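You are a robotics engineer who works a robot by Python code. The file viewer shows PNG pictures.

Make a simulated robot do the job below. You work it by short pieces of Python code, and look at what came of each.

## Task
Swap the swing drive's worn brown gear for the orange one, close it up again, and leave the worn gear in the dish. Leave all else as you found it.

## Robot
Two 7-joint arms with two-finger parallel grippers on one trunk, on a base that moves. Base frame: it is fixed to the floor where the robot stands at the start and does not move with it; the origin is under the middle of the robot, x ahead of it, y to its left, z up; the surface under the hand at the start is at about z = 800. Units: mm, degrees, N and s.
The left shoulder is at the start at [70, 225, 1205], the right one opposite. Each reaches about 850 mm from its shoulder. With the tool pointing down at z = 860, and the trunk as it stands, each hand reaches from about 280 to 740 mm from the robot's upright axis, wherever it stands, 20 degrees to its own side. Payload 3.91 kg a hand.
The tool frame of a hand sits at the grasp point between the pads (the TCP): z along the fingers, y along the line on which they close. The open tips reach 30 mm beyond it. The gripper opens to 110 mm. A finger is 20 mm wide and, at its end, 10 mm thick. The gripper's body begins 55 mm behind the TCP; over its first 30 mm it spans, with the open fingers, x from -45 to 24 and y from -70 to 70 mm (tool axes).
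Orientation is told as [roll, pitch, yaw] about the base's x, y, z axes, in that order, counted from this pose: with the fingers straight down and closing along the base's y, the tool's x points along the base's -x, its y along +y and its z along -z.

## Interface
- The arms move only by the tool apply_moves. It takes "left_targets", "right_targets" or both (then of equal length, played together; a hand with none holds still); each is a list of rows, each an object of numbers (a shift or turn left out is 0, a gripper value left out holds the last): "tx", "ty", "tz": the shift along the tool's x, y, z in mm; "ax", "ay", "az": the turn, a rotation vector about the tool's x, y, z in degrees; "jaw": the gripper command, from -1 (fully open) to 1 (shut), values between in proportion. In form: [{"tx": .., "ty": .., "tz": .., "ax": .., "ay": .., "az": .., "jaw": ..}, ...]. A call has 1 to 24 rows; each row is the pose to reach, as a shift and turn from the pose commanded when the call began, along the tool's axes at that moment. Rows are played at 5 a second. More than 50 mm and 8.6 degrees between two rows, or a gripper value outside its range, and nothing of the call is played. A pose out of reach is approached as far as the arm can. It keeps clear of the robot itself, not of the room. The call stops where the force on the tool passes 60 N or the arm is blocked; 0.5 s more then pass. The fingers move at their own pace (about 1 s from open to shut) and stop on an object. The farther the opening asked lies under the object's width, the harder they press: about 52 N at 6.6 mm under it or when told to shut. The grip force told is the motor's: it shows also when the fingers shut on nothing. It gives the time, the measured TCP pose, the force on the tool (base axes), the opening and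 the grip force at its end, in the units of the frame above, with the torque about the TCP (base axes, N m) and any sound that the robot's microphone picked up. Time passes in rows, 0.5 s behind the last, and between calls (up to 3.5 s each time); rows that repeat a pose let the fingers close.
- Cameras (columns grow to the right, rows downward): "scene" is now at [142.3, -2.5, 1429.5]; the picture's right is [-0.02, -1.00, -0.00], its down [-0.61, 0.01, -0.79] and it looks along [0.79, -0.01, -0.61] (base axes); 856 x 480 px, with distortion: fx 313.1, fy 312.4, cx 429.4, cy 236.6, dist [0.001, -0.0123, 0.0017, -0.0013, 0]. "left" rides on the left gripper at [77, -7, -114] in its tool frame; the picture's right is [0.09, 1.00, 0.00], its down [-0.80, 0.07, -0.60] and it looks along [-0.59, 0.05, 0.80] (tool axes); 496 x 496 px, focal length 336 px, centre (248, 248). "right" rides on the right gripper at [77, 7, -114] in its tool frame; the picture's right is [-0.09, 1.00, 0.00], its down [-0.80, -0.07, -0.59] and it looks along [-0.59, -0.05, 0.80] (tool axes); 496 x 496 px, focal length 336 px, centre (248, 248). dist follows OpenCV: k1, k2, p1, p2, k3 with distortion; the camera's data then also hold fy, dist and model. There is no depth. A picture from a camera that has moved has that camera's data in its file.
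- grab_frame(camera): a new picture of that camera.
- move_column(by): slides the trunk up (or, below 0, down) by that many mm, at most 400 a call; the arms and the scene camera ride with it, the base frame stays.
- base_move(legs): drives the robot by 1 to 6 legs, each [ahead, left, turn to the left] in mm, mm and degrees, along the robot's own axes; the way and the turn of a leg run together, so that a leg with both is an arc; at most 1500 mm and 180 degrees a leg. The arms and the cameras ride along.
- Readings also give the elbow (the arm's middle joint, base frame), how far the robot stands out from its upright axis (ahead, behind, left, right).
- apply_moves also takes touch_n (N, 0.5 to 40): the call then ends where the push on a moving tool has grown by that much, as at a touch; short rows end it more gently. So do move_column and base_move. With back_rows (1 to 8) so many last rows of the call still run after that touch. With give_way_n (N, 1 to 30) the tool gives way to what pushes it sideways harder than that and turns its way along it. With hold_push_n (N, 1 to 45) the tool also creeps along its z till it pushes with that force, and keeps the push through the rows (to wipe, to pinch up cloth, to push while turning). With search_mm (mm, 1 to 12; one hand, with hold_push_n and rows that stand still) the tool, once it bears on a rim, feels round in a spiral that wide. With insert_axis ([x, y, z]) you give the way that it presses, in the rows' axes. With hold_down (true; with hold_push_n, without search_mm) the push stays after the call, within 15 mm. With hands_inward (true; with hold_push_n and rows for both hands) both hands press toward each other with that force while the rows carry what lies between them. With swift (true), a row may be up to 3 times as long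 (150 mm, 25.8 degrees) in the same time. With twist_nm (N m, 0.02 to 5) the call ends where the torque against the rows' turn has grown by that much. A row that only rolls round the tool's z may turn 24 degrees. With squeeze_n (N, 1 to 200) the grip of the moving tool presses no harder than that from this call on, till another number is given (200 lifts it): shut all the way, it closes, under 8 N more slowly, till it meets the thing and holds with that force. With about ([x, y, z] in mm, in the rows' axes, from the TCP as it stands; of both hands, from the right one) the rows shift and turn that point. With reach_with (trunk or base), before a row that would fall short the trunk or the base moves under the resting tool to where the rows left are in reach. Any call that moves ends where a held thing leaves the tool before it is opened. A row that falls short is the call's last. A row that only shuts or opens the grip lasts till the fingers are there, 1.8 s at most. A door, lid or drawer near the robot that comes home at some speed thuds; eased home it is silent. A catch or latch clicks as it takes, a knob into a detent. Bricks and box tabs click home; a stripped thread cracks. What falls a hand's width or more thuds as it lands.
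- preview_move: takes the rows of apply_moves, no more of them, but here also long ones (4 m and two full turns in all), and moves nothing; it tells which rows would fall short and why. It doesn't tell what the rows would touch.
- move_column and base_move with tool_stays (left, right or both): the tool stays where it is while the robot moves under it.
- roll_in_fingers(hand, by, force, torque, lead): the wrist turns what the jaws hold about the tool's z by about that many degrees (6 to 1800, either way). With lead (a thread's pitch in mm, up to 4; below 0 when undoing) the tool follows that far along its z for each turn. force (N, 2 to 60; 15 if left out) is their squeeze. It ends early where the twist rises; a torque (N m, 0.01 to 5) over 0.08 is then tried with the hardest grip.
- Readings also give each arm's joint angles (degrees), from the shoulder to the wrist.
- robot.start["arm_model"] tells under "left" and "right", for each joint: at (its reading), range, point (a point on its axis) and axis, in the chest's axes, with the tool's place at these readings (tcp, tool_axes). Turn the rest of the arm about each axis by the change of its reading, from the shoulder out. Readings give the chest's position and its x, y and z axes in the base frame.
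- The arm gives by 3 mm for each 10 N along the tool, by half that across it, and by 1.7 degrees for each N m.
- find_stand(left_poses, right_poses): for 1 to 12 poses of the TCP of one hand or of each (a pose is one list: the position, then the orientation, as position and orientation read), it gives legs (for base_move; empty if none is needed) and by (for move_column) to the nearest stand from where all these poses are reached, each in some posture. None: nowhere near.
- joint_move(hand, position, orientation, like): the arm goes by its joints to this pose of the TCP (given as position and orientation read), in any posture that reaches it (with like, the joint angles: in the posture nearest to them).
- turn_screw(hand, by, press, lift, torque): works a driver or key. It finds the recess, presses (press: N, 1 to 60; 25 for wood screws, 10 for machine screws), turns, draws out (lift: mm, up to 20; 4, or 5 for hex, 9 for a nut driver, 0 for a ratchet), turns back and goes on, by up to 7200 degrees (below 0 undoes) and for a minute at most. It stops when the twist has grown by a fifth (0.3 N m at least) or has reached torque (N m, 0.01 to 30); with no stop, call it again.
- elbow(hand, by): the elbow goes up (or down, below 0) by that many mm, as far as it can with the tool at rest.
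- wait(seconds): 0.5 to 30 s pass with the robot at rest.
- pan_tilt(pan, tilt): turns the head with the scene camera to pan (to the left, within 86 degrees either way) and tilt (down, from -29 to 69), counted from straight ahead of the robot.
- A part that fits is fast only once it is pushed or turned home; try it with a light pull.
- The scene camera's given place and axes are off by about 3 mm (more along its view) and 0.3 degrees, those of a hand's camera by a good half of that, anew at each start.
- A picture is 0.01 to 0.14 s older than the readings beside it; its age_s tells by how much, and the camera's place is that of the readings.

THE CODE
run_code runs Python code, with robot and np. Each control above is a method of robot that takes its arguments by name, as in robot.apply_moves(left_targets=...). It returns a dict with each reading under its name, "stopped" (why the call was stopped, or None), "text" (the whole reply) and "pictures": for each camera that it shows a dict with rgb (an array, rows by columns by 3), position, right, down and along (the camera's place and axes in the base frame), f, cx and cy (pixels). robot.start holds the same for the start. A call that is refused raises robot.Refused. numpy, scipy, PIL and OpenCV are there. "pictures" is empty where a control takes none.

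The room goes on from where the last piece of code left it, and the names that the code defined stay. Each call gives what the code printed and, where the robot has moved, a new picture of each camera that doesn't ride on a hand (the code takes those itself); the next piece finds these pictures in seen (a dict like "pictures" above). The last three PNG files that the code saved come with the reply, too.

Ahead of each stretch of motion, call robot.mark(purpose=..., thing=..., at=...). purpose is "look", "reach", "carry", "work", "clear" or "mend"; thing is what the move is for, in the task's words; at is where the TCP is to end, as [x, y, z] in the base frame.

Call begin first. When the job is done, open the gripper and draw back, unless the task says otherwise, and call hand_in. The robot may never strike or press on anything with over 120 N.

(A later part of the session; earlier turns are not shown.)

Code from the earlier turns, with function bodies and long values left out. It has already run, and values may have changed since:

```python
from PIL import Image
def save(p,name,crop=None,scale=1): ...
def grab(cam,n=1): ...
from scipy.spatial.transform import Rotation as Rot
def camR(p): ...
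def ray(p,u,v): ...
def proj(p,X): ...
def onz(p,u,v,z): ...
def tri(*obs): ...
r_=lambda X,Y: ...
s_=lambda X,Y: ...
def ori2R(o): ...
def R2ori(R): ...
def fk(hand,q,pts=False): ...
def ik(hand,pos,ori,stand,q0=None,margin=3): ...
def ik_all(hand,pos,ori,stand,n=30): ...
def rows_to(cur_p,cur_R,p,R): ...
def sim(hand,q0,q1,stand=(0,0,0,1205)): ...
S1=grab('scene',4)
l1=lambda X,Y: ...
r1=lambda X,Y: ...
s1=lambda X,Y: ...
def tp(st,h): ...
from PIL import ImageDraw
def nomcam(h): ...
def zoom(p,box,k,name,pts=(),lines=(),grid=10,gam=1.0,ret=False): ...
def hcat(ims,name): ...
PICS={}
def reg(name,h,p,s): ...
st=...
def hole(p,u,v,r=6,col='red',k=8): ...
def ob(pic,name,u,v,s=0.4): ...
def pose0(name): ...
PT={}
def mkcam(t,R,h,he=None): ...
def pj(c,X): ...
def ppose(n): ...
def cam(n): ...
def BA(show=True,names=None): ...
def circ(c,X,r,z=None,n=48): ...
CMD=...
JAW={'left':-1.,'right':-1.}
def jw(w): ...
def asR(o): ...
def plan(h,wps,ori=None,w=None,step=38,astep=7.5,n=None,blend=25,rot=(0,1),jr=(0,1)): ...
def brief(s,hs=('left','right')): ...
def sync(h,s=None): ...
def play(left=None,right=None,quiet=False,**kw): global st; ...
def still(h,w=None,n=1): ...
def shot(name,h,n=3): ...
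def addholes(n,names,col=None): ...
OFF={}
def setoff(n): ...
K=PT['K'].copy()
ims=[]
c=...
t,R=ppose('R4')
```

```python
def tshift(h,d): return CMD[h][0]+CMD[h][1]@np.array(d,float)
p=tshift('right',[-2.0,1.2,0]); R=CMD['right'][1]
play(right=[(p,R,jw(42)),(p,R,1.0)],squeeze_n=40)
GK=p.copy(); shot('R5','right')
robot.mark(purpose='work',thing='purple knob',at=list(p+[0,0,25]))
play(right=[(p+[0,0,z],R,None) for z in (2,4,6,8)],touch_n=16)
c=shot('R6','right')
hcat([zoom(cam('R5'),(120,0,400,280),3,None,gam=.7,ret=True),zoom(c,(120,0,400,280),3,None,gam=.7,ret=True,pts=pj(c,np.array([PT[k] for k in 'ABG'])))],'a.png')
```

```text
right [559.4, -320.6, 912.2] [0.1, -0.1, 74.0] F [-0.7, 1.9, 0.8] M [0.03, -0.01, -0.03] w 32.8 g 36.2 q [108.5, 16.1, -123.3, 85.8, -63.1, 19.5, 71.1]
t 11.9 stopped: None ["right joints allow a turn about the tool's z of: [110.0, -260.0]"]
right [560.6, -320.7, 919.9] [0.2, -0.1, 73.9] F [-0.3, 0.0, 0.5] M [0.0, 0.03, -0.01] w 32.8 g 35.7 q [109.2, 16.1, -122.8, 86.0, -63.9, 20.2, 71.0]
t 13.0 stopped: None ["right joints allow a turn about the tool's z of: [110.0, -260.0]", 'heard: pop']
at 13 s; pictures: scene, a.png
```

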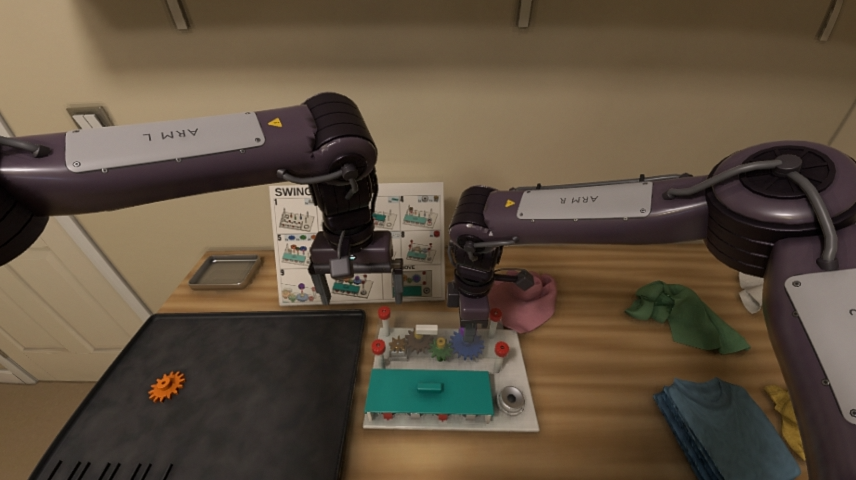

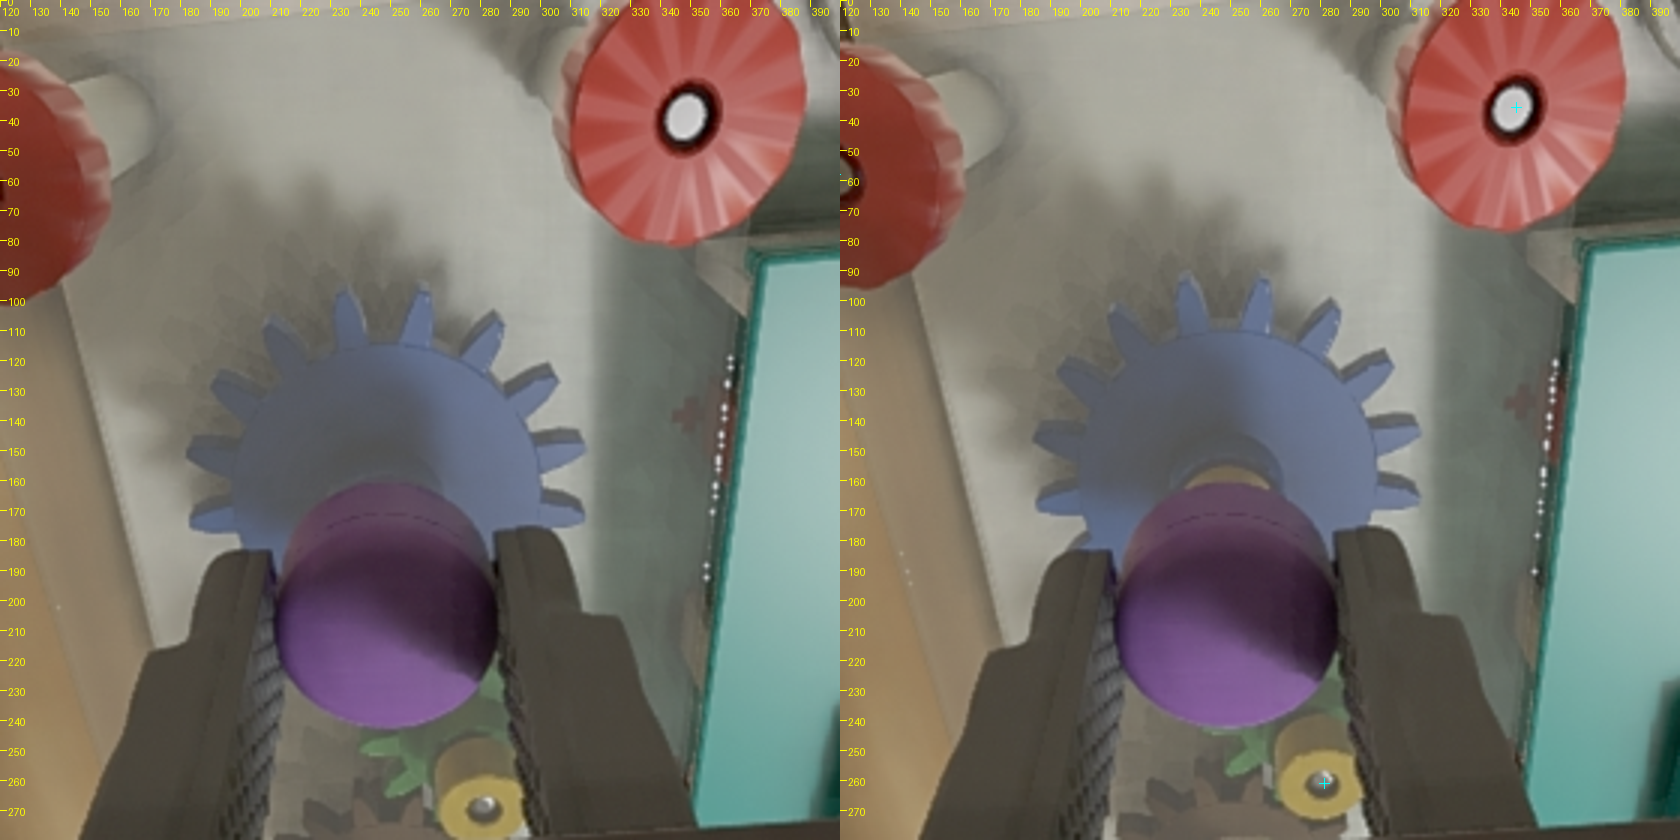

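```python
E1=np.array([np.cos(np.radians(-16.2)),np.sin(np.radians(-16.2)),0]);E2=np.array([-E1[1],E1[0],0]);A0=np.array([504.9,-369.4,0])
D=lambda a,b,z:A0+a*E1+b*E2+[0,0,z]
uD=lambda X:np.array([(np.array(X)-A0)@E1,(np.array(X)-A0)@E2,X[2]])
for q in [(657,392),(678,378),(700,478),(520,331),(552,310)]: print(q,uD(onz(S1,*q,805)))
SPK=D(10,-190,0)
robot.mark(purpose='carry',thing='purple knob',at=list(SPK+[0,0,834]))
p=CMD['right'][0]
play(right=plan('right',[[p[0],p[1],975],SPK+[0,0,960],SPK+[0,0,846]],blend=35))
p=CMD['right'][0];R=CMD['right'][1]
play(right=[(p-[0,0,z],R,None) for z in np.arange(3,25,3)],touch_n=3)
c=shot('R7','right'); zoom(c,(0,0,496,300),3,'a.png',grid=50)
```

```text
(657, 392) [ -38.82 -319.94  805.  ]
(678, 378) [  -9.36 -380.24  805.  ]
(700, 478) [-183.92 -315.47  805.  ]
(520, 331) [101.78 -75.59 805.  ]
(552, 310) [ 165.31 -169.12  805.  ]
right [461.6, -554.7, 847.3] [0.1, -0.2, 74.0] F [-0.2, -0.1, 0.4] M [-0.02, 0.01, 0.01] w 32.8 g 35.9 q [103.3, 53.9, -126.3, 92.8, -63.9, 6.5, 39.8]
t 16.7 stopped: None ["right joints allow a turn about the tool's z of: [140.0, -220.0]"]
right [463.2, -553.8, 832.5] [0.1, -0.2, 74.0] F [0.3, 0.1, 0.8] M [0.0, -0.01, -0.01] w 32.8 g 35.6 q [101.0, 53.2, -126.3, 91.4, -62.1, 5.9, 39.4]
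t 18.6 stopped: stopped in row 7 (right hand): the force on the tool changed by as much as was asked; the commanded pose now lies on the row's line, as far along as the tool got ["right joints allow a turn about the tool's z of: [140.0, -220.0]", "stopped in row 7 (right hand): the force on the tool changed by as much as was asked; the commanded pose now lies on the row's line, as far along as the tool got"]
at 19 s; pictures: scene, a.png
```

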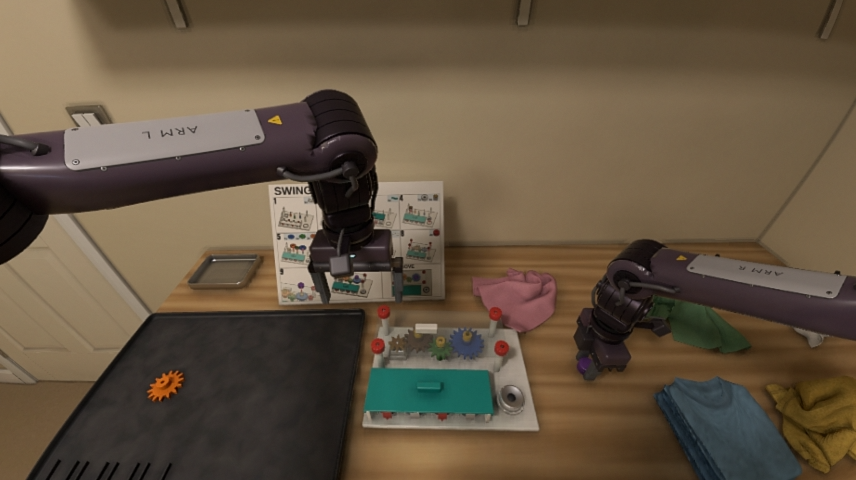

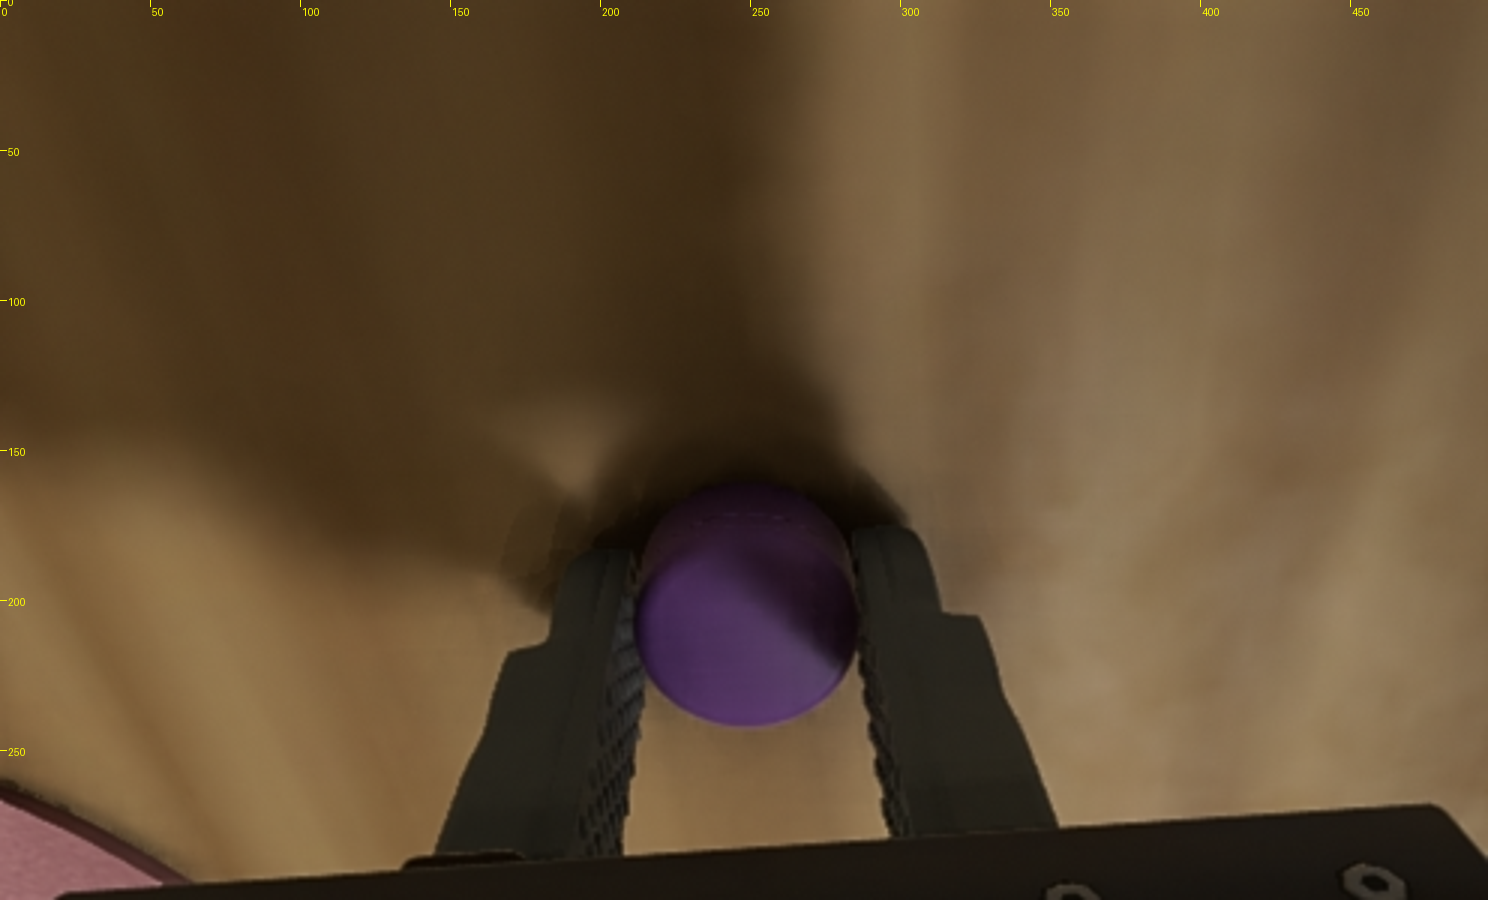

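```python
import re
def play(left=None,right=None,quiet=False,**kw):
    global st
    T={h:list(v) for h,v in (('left',left),('right',right)) if v}
    N=max(len(v) for v in T.values())
    for h in T: T[h]+=[T[h][-1]]*(N-len(T[h]))
    k=-(-N//24); cuts=np.linspace(0,N,k+1).astype(int)
    for a,b in zip(cuts[:-1],cuts[1:]):
        args={}; prev={h:tuple(CMD[h]) for h in T}
        for h in T:
            rows=[]
            for p,R,j in T[h][a:b]:
                r=rows_to(*CMD[h],p,R)
                if j is not None: r['jaw']=float(j); JAW[h]=float(j)
                rows.append(r)
            args[h+'_targets']=rows
        st=robot.apply_moves(**args,**kw)
        for h in T:
            if st['stopped'] and "row's line" in st['stopped'] and not any(x in kw for x in ('hold_push_n','give_way_n','back_rows')):
                seq=[prev[h]]+[x[:2] for x in T[h][a:b]]; t=tp(st,h)[0]; best=None
                for (p0,Ra),(p1,Rb) in zip(seq[:-1],seq[1:]):
                    d=p1-p0; s=np.clip((t-p0)@d/max(d@d,1e-9),0,1); e=np.linalg.norm(p0+s*d-t)
                    if best is None or e<best[0]: best=(e,p0+s*d,Ra@Rot.from_rotvec(s*Rot.from_matrix(Ra.T@Rb).as_rotvec()).as_matrix())
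                CMD[h]=[best[1],best[2]]
            elif st['stopped'] or any(x in kw for x in ('hold_push_n','give_way_n')): sync(h)
            else: CMD[h]=[np.array(T[h][b-1][0],float),T[h][b-1][1]]
        if st['stopped']: break
    if not quiet: brief(st,list(T))
    return st
def brief(s,hs=('left','right')):
    extra=[l for l in s['text'].split('\n') if not l.startswith(('left_','right_','trunk','robot x','stands','chest','head pan','time_s','stopped'))]
    for h in hs: print(h,s[h+'_position'],s[h+'_orientation'],'F',s[h+'_ft_force'],'M',s[h+'_moment'],'w',s[h+'_width'],'g',s[h+'_grasp_force'],'q',s[h+'_joint angles'])
    print('t',s['time_s'],'stopped:',s['stopped'],extra)
CMD['right']=[SPK+[0,0,832.5],ori2R([0,0,73.8])]
PLACE={'K':(CMD['right'][0].copy(),CMD['right'][1].copy())}
Z=lambda z:np.array([0,0,z*1.])
xy=lambda p,z:np.array([p[0],p[1],z*1.])
def soft(h,end,d=(4,1.2,0)):
    return [(np.array(end[0])+Z(z),end[1],end[2]) for z in d]
def release(h,w): return still(h,w)
robot.mark(purpose='clear',thing='purple knob',at=list(xy(SPK,880)))
play(right=still('right',46),quiet=True)
robot.mark(purpose='reach',thing='red nut',at=list(xy(PT['A'],911.5)))
rows=plan('right',[xy(SPK,900),xy(0.3*SPK+0.7*PT['A'],965),xy(PT['A'],955),xy(PT['A'],916)],w=40,blend=30,jr=(.3,.8))
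rows+=[(xy(PT['A'],z),rows[-1][1],None) for z in (913,912)]
play(right=rows)
def nutoff(n,k,z=893.1,col='red'):
    c=cam(n); X=xy(PT[k],z); u,v=pj(c,X); r=int(336/np.linalg.norm(X-c['position'])*5.5)+1
    q,rr=hole(c,u,v,r,col); q,rr=hole(c,*q,r,col); t,R=ppose(n); W=onz(c,*q,z); o=R.T@(W-t)
    print('hole',np.round(q,2),'r',round(rr,2),'world',W,'in tool',o); return o,q
c=shot('R8','right'); o,q=nutoff('R8','A')
zoom(c,(180,130,320,270),8,'a.png',pts=[q],lines=[circ(c,onz(c,*q,893.1),13.5,892),circ(c,onz(c,*q,893.1),13.5,879)],gam=.7)
```

```text
right [505.6, -368.9, 910.2] [0.2, -0.1, 73.9] F [0.1, 0.5, -0.7] M [0.02, 0.01, 0.01] w 41.1 g 0.0 q [107.0, 31.6, -117.6, 99.4, -69.4, 11.2, 68.2]
t 22.4 stopped: None ["right joints allow a turn about the tool's z of: [110.0, -250.0]"]
hole [249.3  209.94] r 6.69 world [ 505.05 -369.29  893.1 ] in tool [ 0.25  0.07 18.34]
at 22 s; pictures: scene, a.png
```

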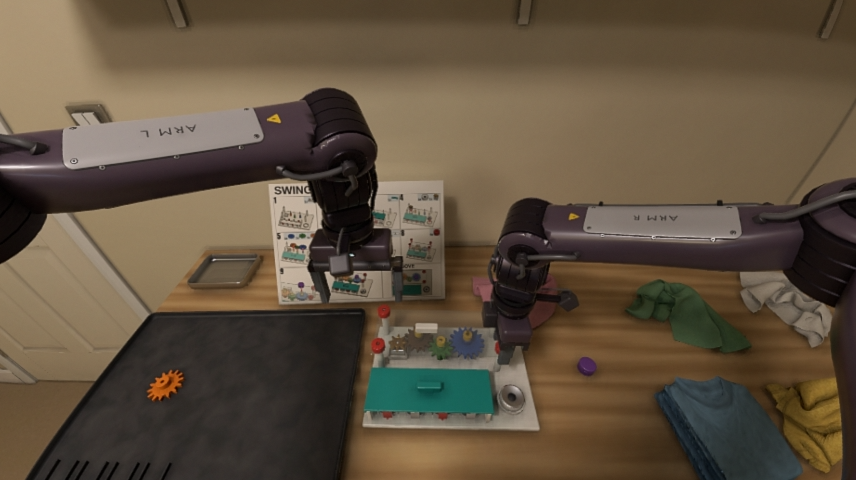

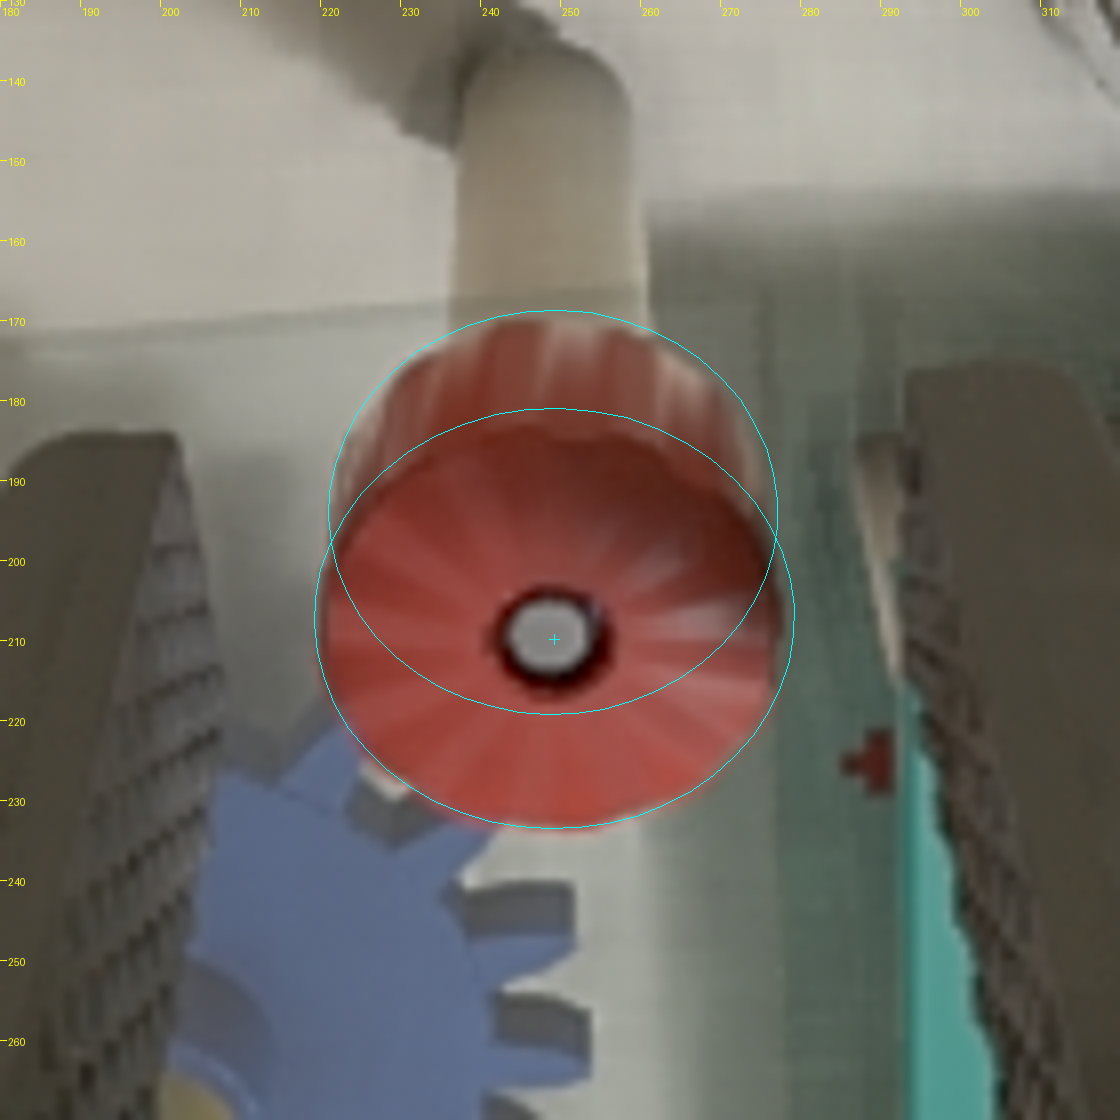

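```python
robot.mark(purpose='work',thing='red nut',at=list(xy(PT['A'],914)))
st=robot.roll_in_fingers(hand='right',by=-360,force=20,torque=0.6,lead=-1.5); brief(st,['right'])
c=shot('R9','right'); o,q=nutoff('R9','A')
zoom(c,(180,130,320,270),8,'a.png',pts=[q],lines=[circ(c,PT['A'],13,893),circ(c,PT['A'],13,879)],gam=.7)
```

```text
right [504.9, -370.2, 912.8] [-0.2, -0.4, -106.3] F [-0.5, -0.4, 0.2] M [-0.02, -0.02, -0.01] w 39.6 g 0.0 q [114.5, 27.6, -127.8, 100.9, -61.3, 16.3, -107.8]
t 45.6 stopped: None ['fingers rolled: -360.0', 'strokes: 3']
hole [247.91 211.64] r 6.49 world [ 503.91 -371.91  893.1 ] in tool [-1.71 -0.73 20.33]
at 46 s; pictures: scene, a.png
```

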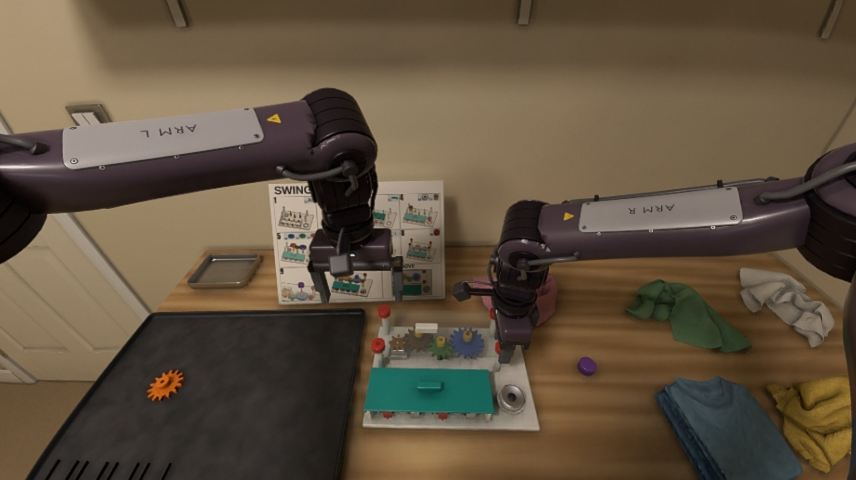

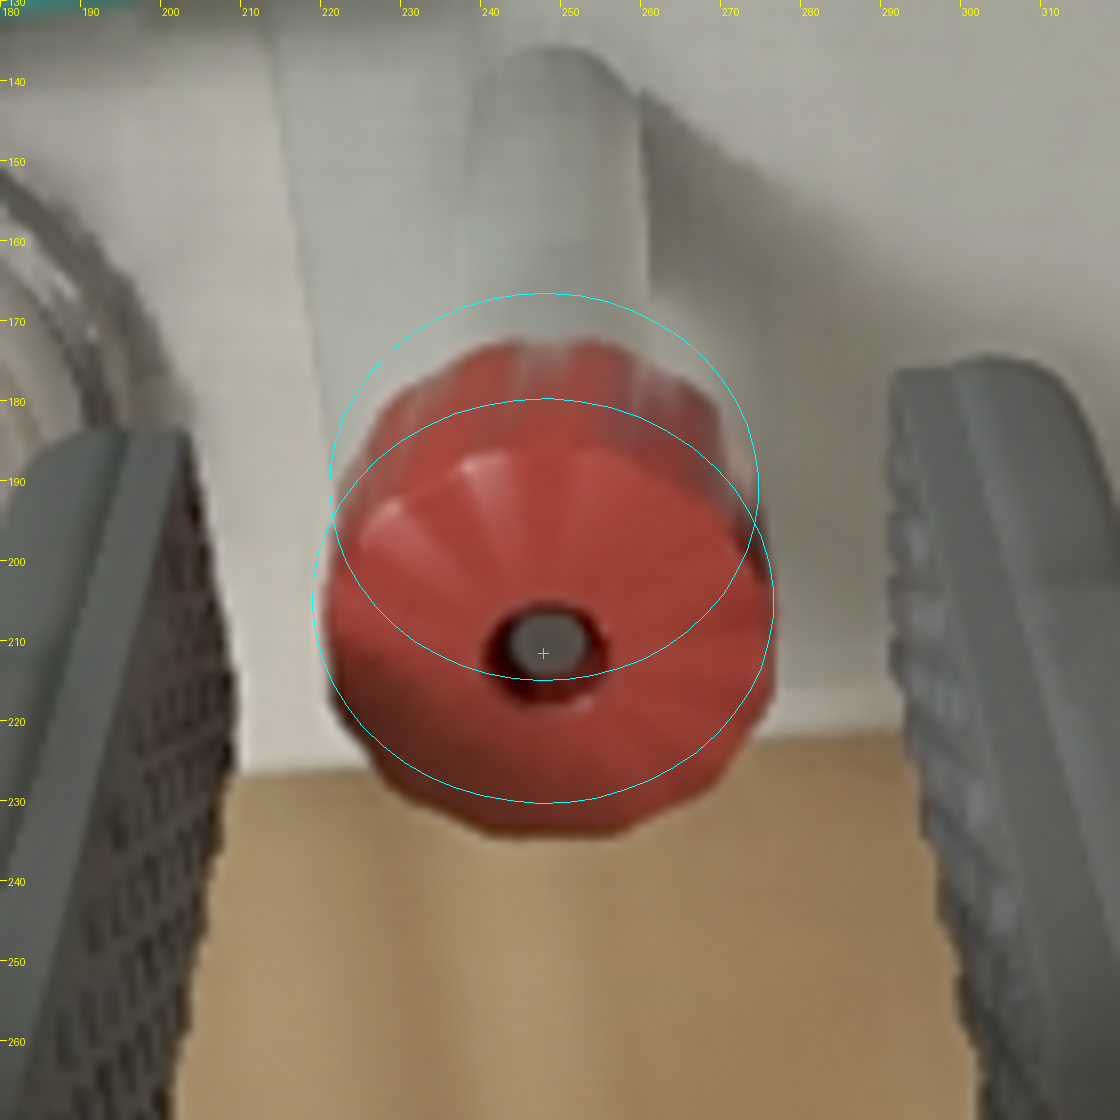

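```python
import time
t0=time.time()
st=robot.roll_in_fingers(hand='right',by=-1800,force=15,torque=0.6,lead=-1.3); brief(st,['right']); print(time.time()-t0)
c=shot('R10','right')
zoom(c,(180,130,320,270),8,'a.png',lines=[circ(c,PT['A'],13,893),circ(c,PT['A'],13,879)],gam=.7)
```

```text
right [503.6, -370.5, 914.8] [0.2, -0.1, -55.4] F [0.2, -0.1, 0.6] M [0.03, 0.0, -0.03] w 37.7 g 0.1 q [103.8, 33.7, -111.3, 99.3, -74.6, 8.8, -164.0]
t 116.5 stopped: None ['fingers rolled: -950.0', 'strokes: 6']
106.42503571510315
at 117 s; pictures: scene, a.png
```

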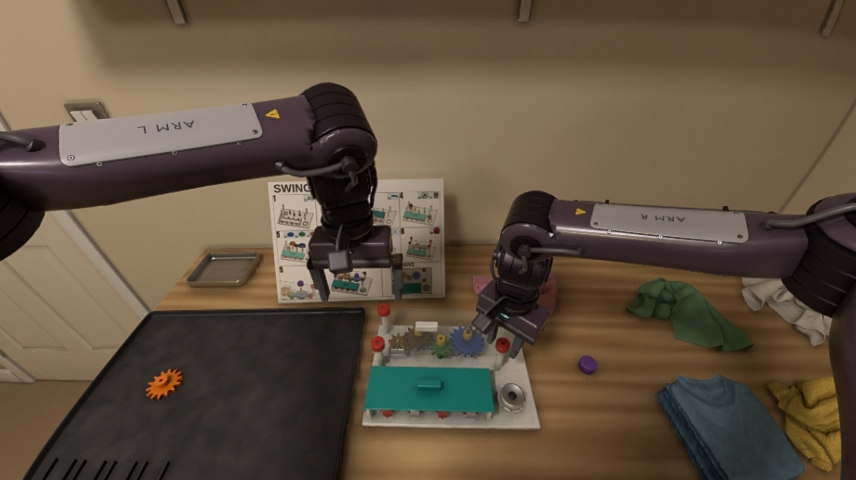

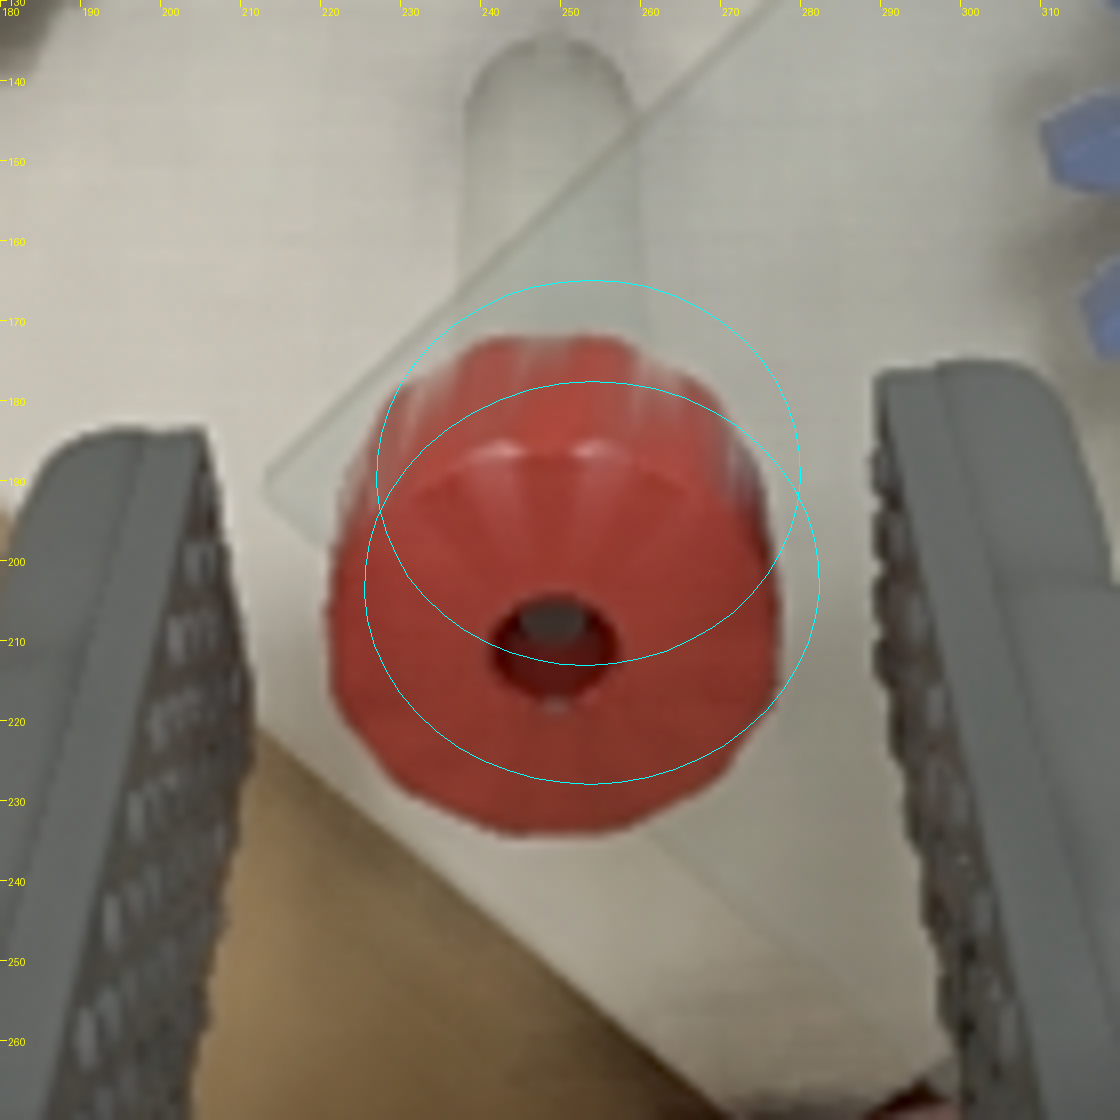

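```python
print(st['text'])
c=shot('L2','left')
for k in 'CDG':
    u,v=pj(c,PT[k]); q,rr=hole(c,u,v,8,'yellow' if k=='G' else 'red'); print(k,onz(c,*q,PT[k][2])-PT[k])
zoom(c,(0,0,496,300),3,'a.png',pts=pj(c,np.array([PT[k] for k in PT])),grid=50)
c=cam('R10');zoom(c,(0,0,496,300),3,'b.png',pts=pj(c,np.array([PT[k] for k in PT])),grid=50)
```

```text
time_s: 116.5
left_position: [580.0, -130.2, 1048.1]
left_orientation: [0.2, 0.1, -14.1]
left_ft_force: [1.1, 0.5, -0.3]
left_mean force: [0.3, -0.04, -0.18]
left_moment: [-0.01, 0.0, -0.03]
left_width: 109.9
left_grasp_force: 0.1
left_joint angles: [118.3, 25.4, -107.1, 92.7, -84.6, 25.0, 154.7]
left_elbow: [461.5, 135.6, 1322.5]
right_position: [503.6, -370.5, 914.8]
right_orientation: [0.2, -0.1, -55.4]
right_ft_force: [0.2, -0.1, 0.6]
right_mean force: [-0.08, 0.37, -0.41]
right_moment: [0.03, 0.0, -0.03]
right_width: 37.7
right_grasp_force: 0.1
right_joint angles: [103.8, 33.7, -111.3, 99.3, -74.6, 8.8, -164.0]
right_elbow: [290.1, -555.7, 1251.3]
trunk travel left (down, up): [-693.0, 247.0]
robot x, y, heading: [71.8, -110.1, -14.4]
stands out: [551.0, 265.0, 409.0, 451.0]
chest position: [72.7, -110.2, 1197.1]
chest axes: [[0.9694, -0.2455, -0.0046], [0.2455, 0.9694, 0.0002], [0.0044, -0.0014, 1.0]]
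head pan, tilt: [-1.0, 37.3]
fingers rolled: -950.0
strokes: 6
C [1.11 0.06 0.  ]
D [1.18 0.04 0.  ]
G [0.83 0.04 0.  ]
at 117 s; pictures: a.png, b.png
```

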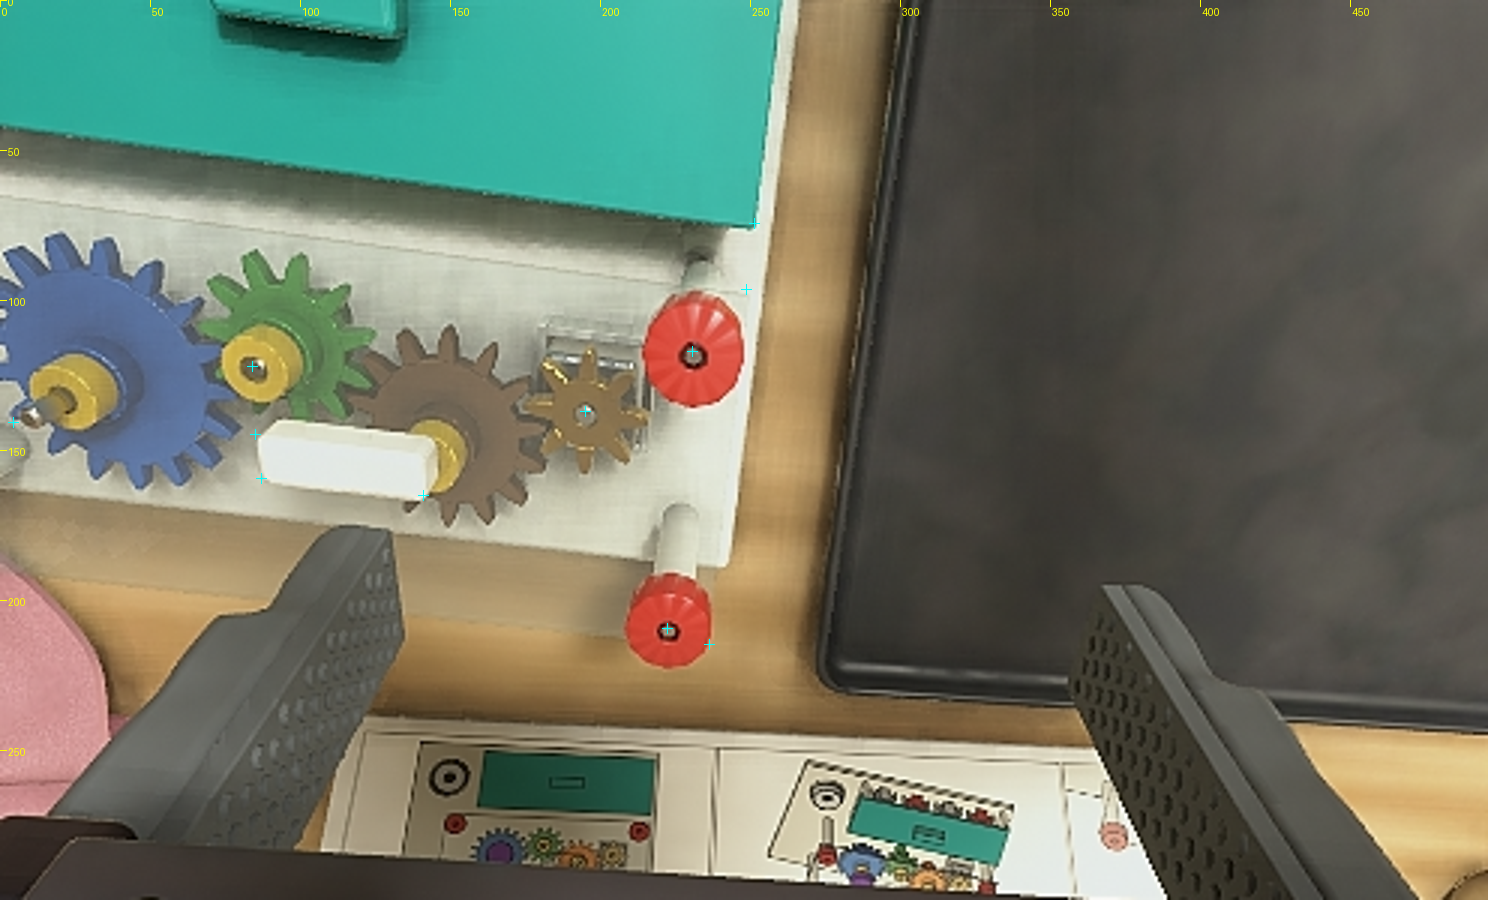

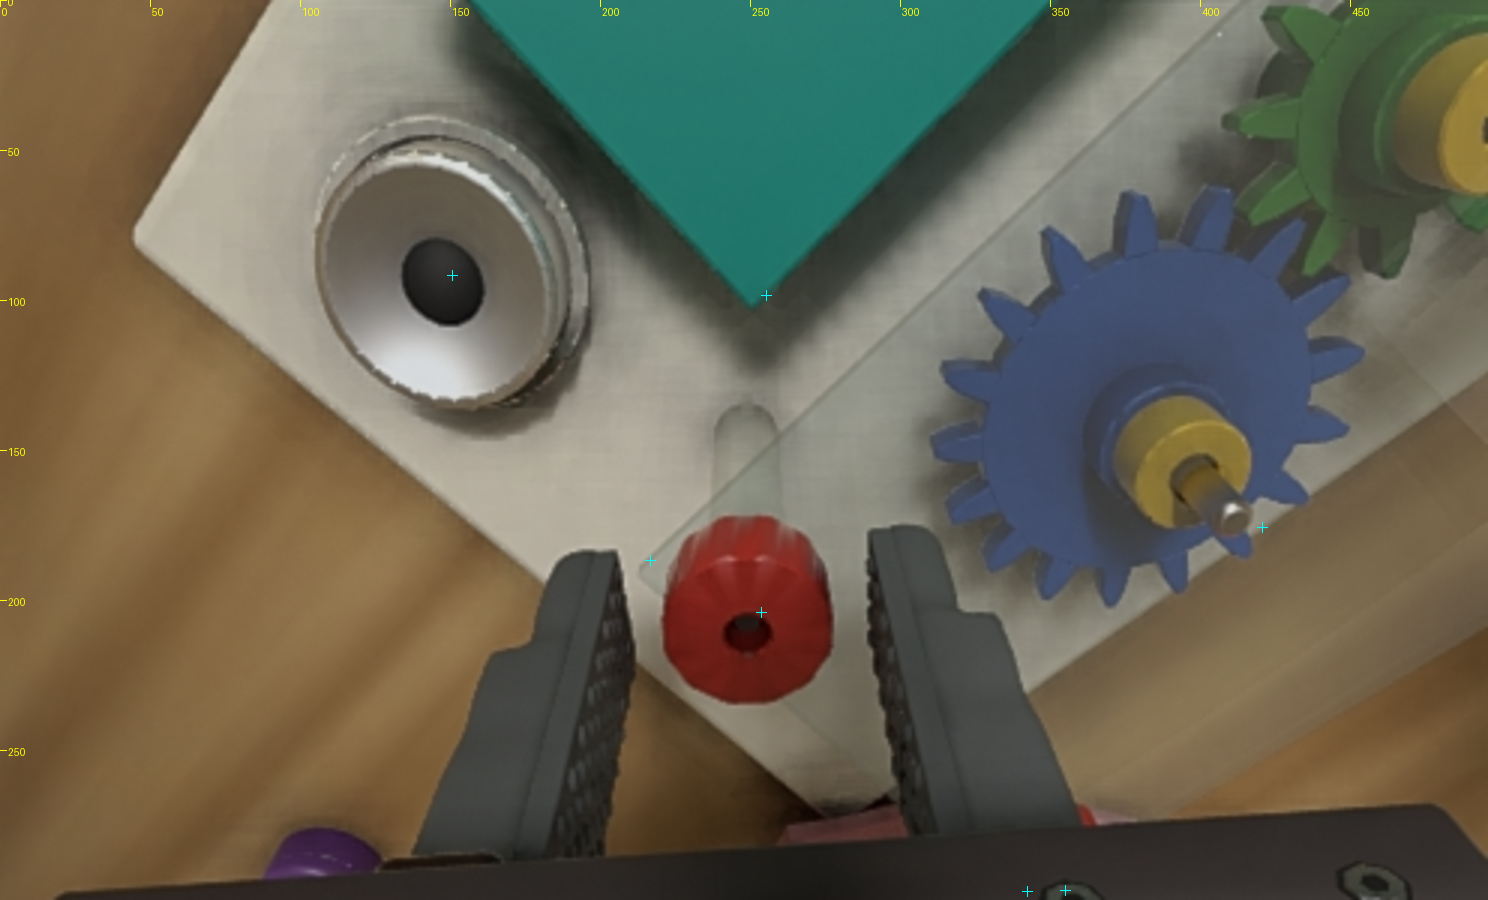

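```python
def mosaic(items,name,r=14,k=8,cols=6,gam=.8):
    ims=[]
    for n,key in items:
        c=cam(n); u,v=pj(c,PT[key]) if isinstance(key,str) else key
        im=zoom(c,(int(u)-r,int(v)-r,int(u)+r,int(v)+r),k,None,pts=[(u,v)],grid=5,gam=gam,ret=True)
        ImageDraw.Draw(im).text((60,im.height-14),f'{n} {key if isinstance(key,str) else ""} {u:.1f},{v:.1f}',fill='white'); ims.append(im)
    w=2*r*k; o=Image.new('RGB',(w*min(cols,len(ims)),w*(-(-len(ims)//cols))))
    for i,im in enumerate(ims): o.paste(im,(i%cols*w,i//cols*w))
    o.save(name)
zoom(cam('R9'),(0,0,496,300),3,'b.png',pts=pj(cam('R9'),np.array([PT[k] for k in PT])),grid=50)
zoom(cam('R8'),(0,0,496,300),3,'c.png',pts=pj(cam('R8'),np.array([PT[k] for k in PT])),grid=50)
it=[]
for n in ('R8','R9','R10'):
    for k in PT:
        u,v=pj(cam(n),PT[k])
        if 15<u<480 and 15<v<270 and k not in 'AK': it.append((n,k))
mosaic(it,'a.png',r=18,k=7)
```

```text
at 117 s; pictures: b.png, c.png, a.png
```

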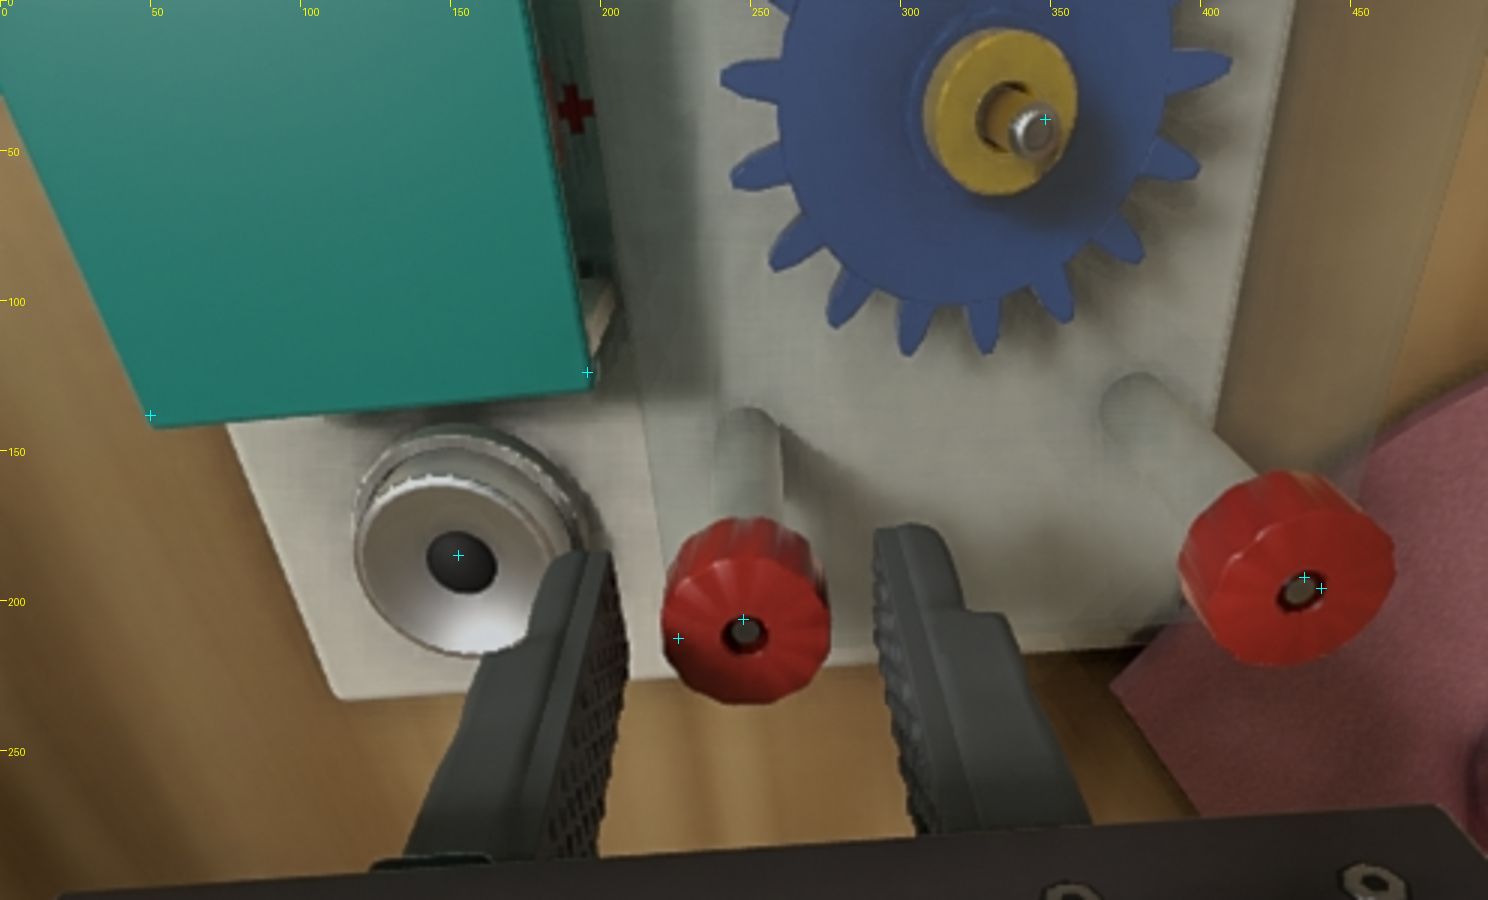

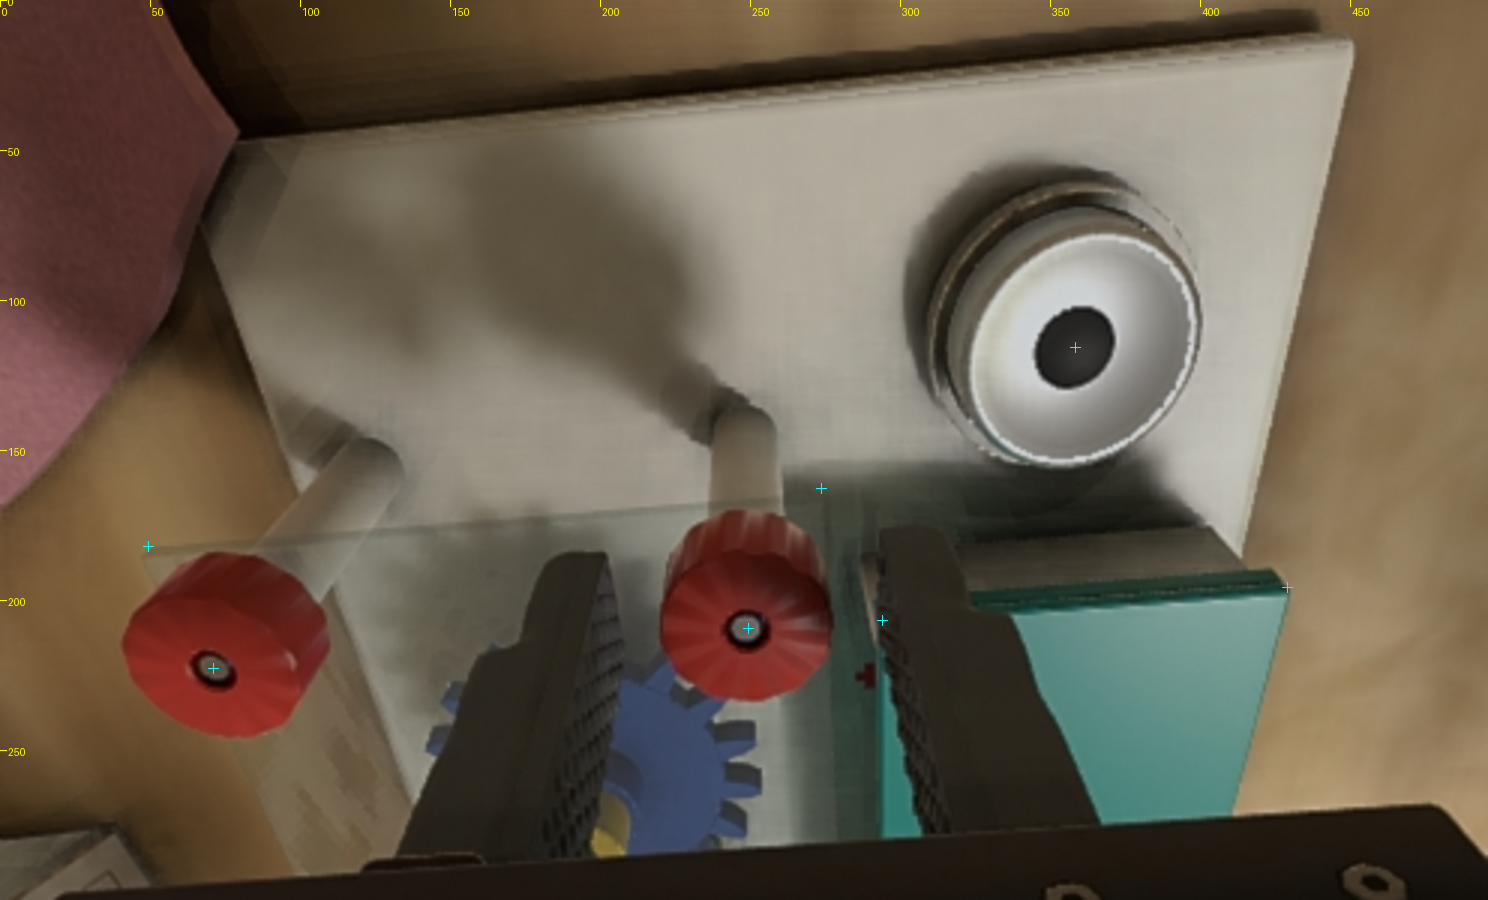

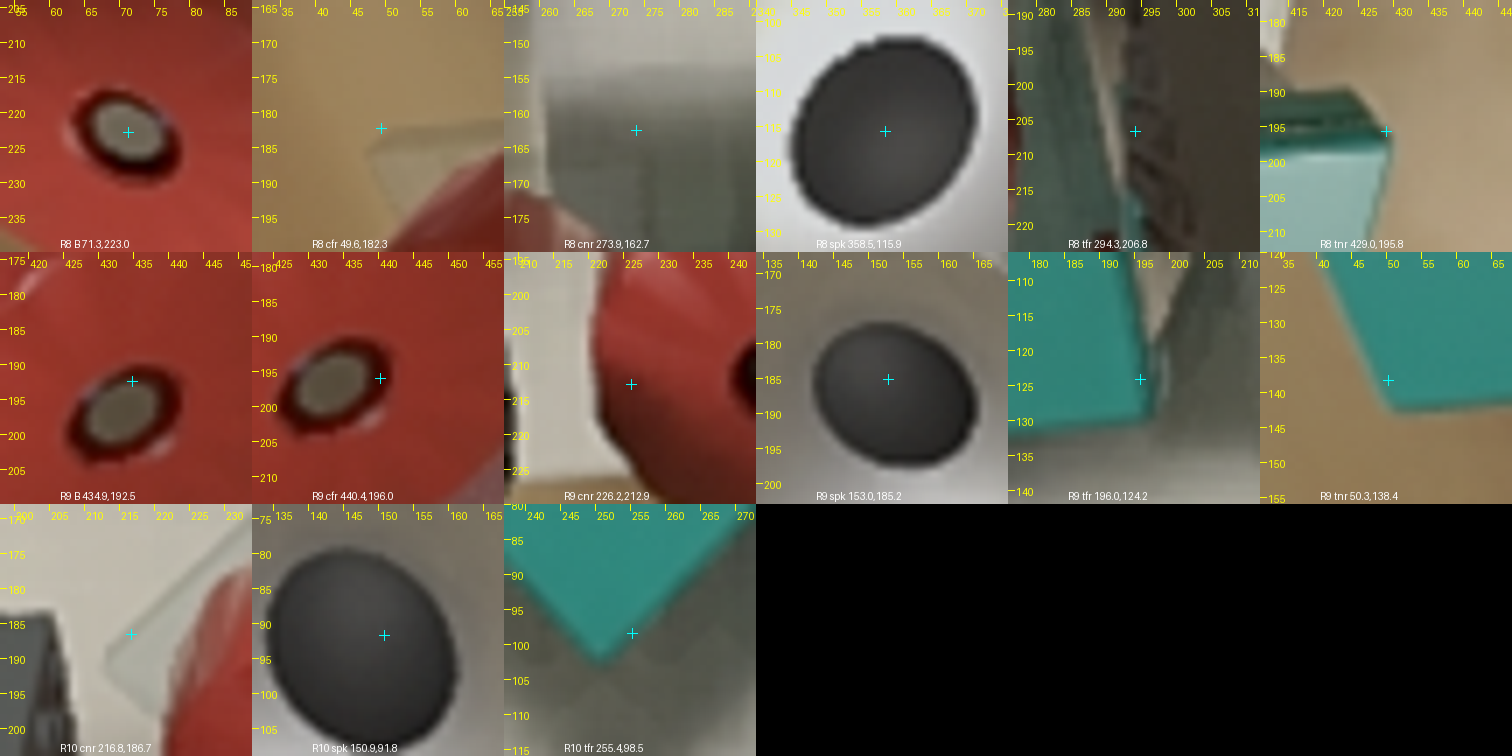

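```python
addholes('R8','AB'); addholes('L2','CDG')
q,_=hole(cam('R9'),433.5,197,9); ob('R9','B',*q)
for a in [('R8','spk',358.2,116.0),('R9','spk',154,187.5),('R10','spk',147.7,93.8),('R8','tnr',429.6,198.3),('R9','tnr',51.2,142.8),('R9','tfr',196.8,129.7),('R10','tfr',250.8,102.8),('R8','cfr',47.2,185.7),('R10','cnr',212.6,190.0),
  ('R9','Ks',344.8,43.3),('R10','Ks',411.5,172.2),('L2','Ks',10.5,138.3),('L2','P',195.3,138.3)]: ob(*a,s=0.7)
BA()
```

```text
R8 A [249.3  209.94] pred [249.6 209.6] r mm 2.98
R8 B [ 71.47 223.44] pred [ 71.3 223. ] r mm 2.85
L2 C [231.24 118.78] pred [230.9 117.3] r mm 3.12
L2 D [222.86 210.62] pred [222.6 209.5] r mm 2.84
L2 G [ 84.72 123.14] pred [ 84.2 122.1] r mm 3.38
cost 39.0 HE {'left': array([0.81, 0.62, 1.16, 0.25, 0.21, 0.14]), 'right': array([-1.44, -0.31,  0.38,  0.14,  0.19,  0.1 ])} [  9.54  24.    17.    30.   -58.    -0.17]
A [ 504.5  -369.97  893.88]
B [ 583.14 -393.05  893.87]
C [ 571.15 -141.64  893.78]
D [ 649.26 -164.5   893.84]
G [ 560.3  -264.92  873.21]
H1 [ 584.5  -264.37  895.4 ]
H2 [ 596.39 -222.24  895.42]
H3 [ 572.59 -260.63  895.45]
K [ 559.01 -322.29  895.9 ]
Ks [ 559.46 -322.    889.04]
P [ 594.72 -182.11  848.46]
cfl [ 666.41 -155.27  876.87]
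cfr [ 593.18 -408.82  876.95]
cnl [ 562.1  -126.15  876.87]
cnr [ 488.34 -379.19  876.79]
spk [ 438.31 -368.33  826.12]
tfl [ 550.88 -122.31  850.96]
tfr [ 487.99 -338.95  850.95]
tnr [ 413.03 -316.99  851.01]
res ('R1', 'tnr', 390.7, 70.7, 0.8) [1.76 0.45]
res ('R2', 'H3', 235.3, 258.2, 0.8) [-1.94  0.25]
L1 [ 0.06 -0.32  0.11 -0.03 -0.01 -0.02]
L2 [-0.37 -0.18 -0.05 -0.04  0.06  0.02]
R0 [-0.1  -0.07  0.1  -0.01 -0.   -0.01]
R1 [ 0.04  0.26 -0.16  0.02  0.03 -0.03]
R10 [ 0.73  0.81 -0.2   0.03 -0.04 -0.01]
R2 [ 0.15 -0.26  0.23 -0.02 -0.03  0.01]
R3 [ 0.27 -0.93  0.1  -0.02  0.01  0.  ]
R4 [-0.4   0.2  -0.07  0.01 -0.    0.02]
R8 [-0.23 -0.25 -0.01 -0.02  0.01  0.01]
R9 [-0.03  0.9  -0.06  0.02  0.02  0.01]
at 117 s; pictures: none, as the robot has not moved
```

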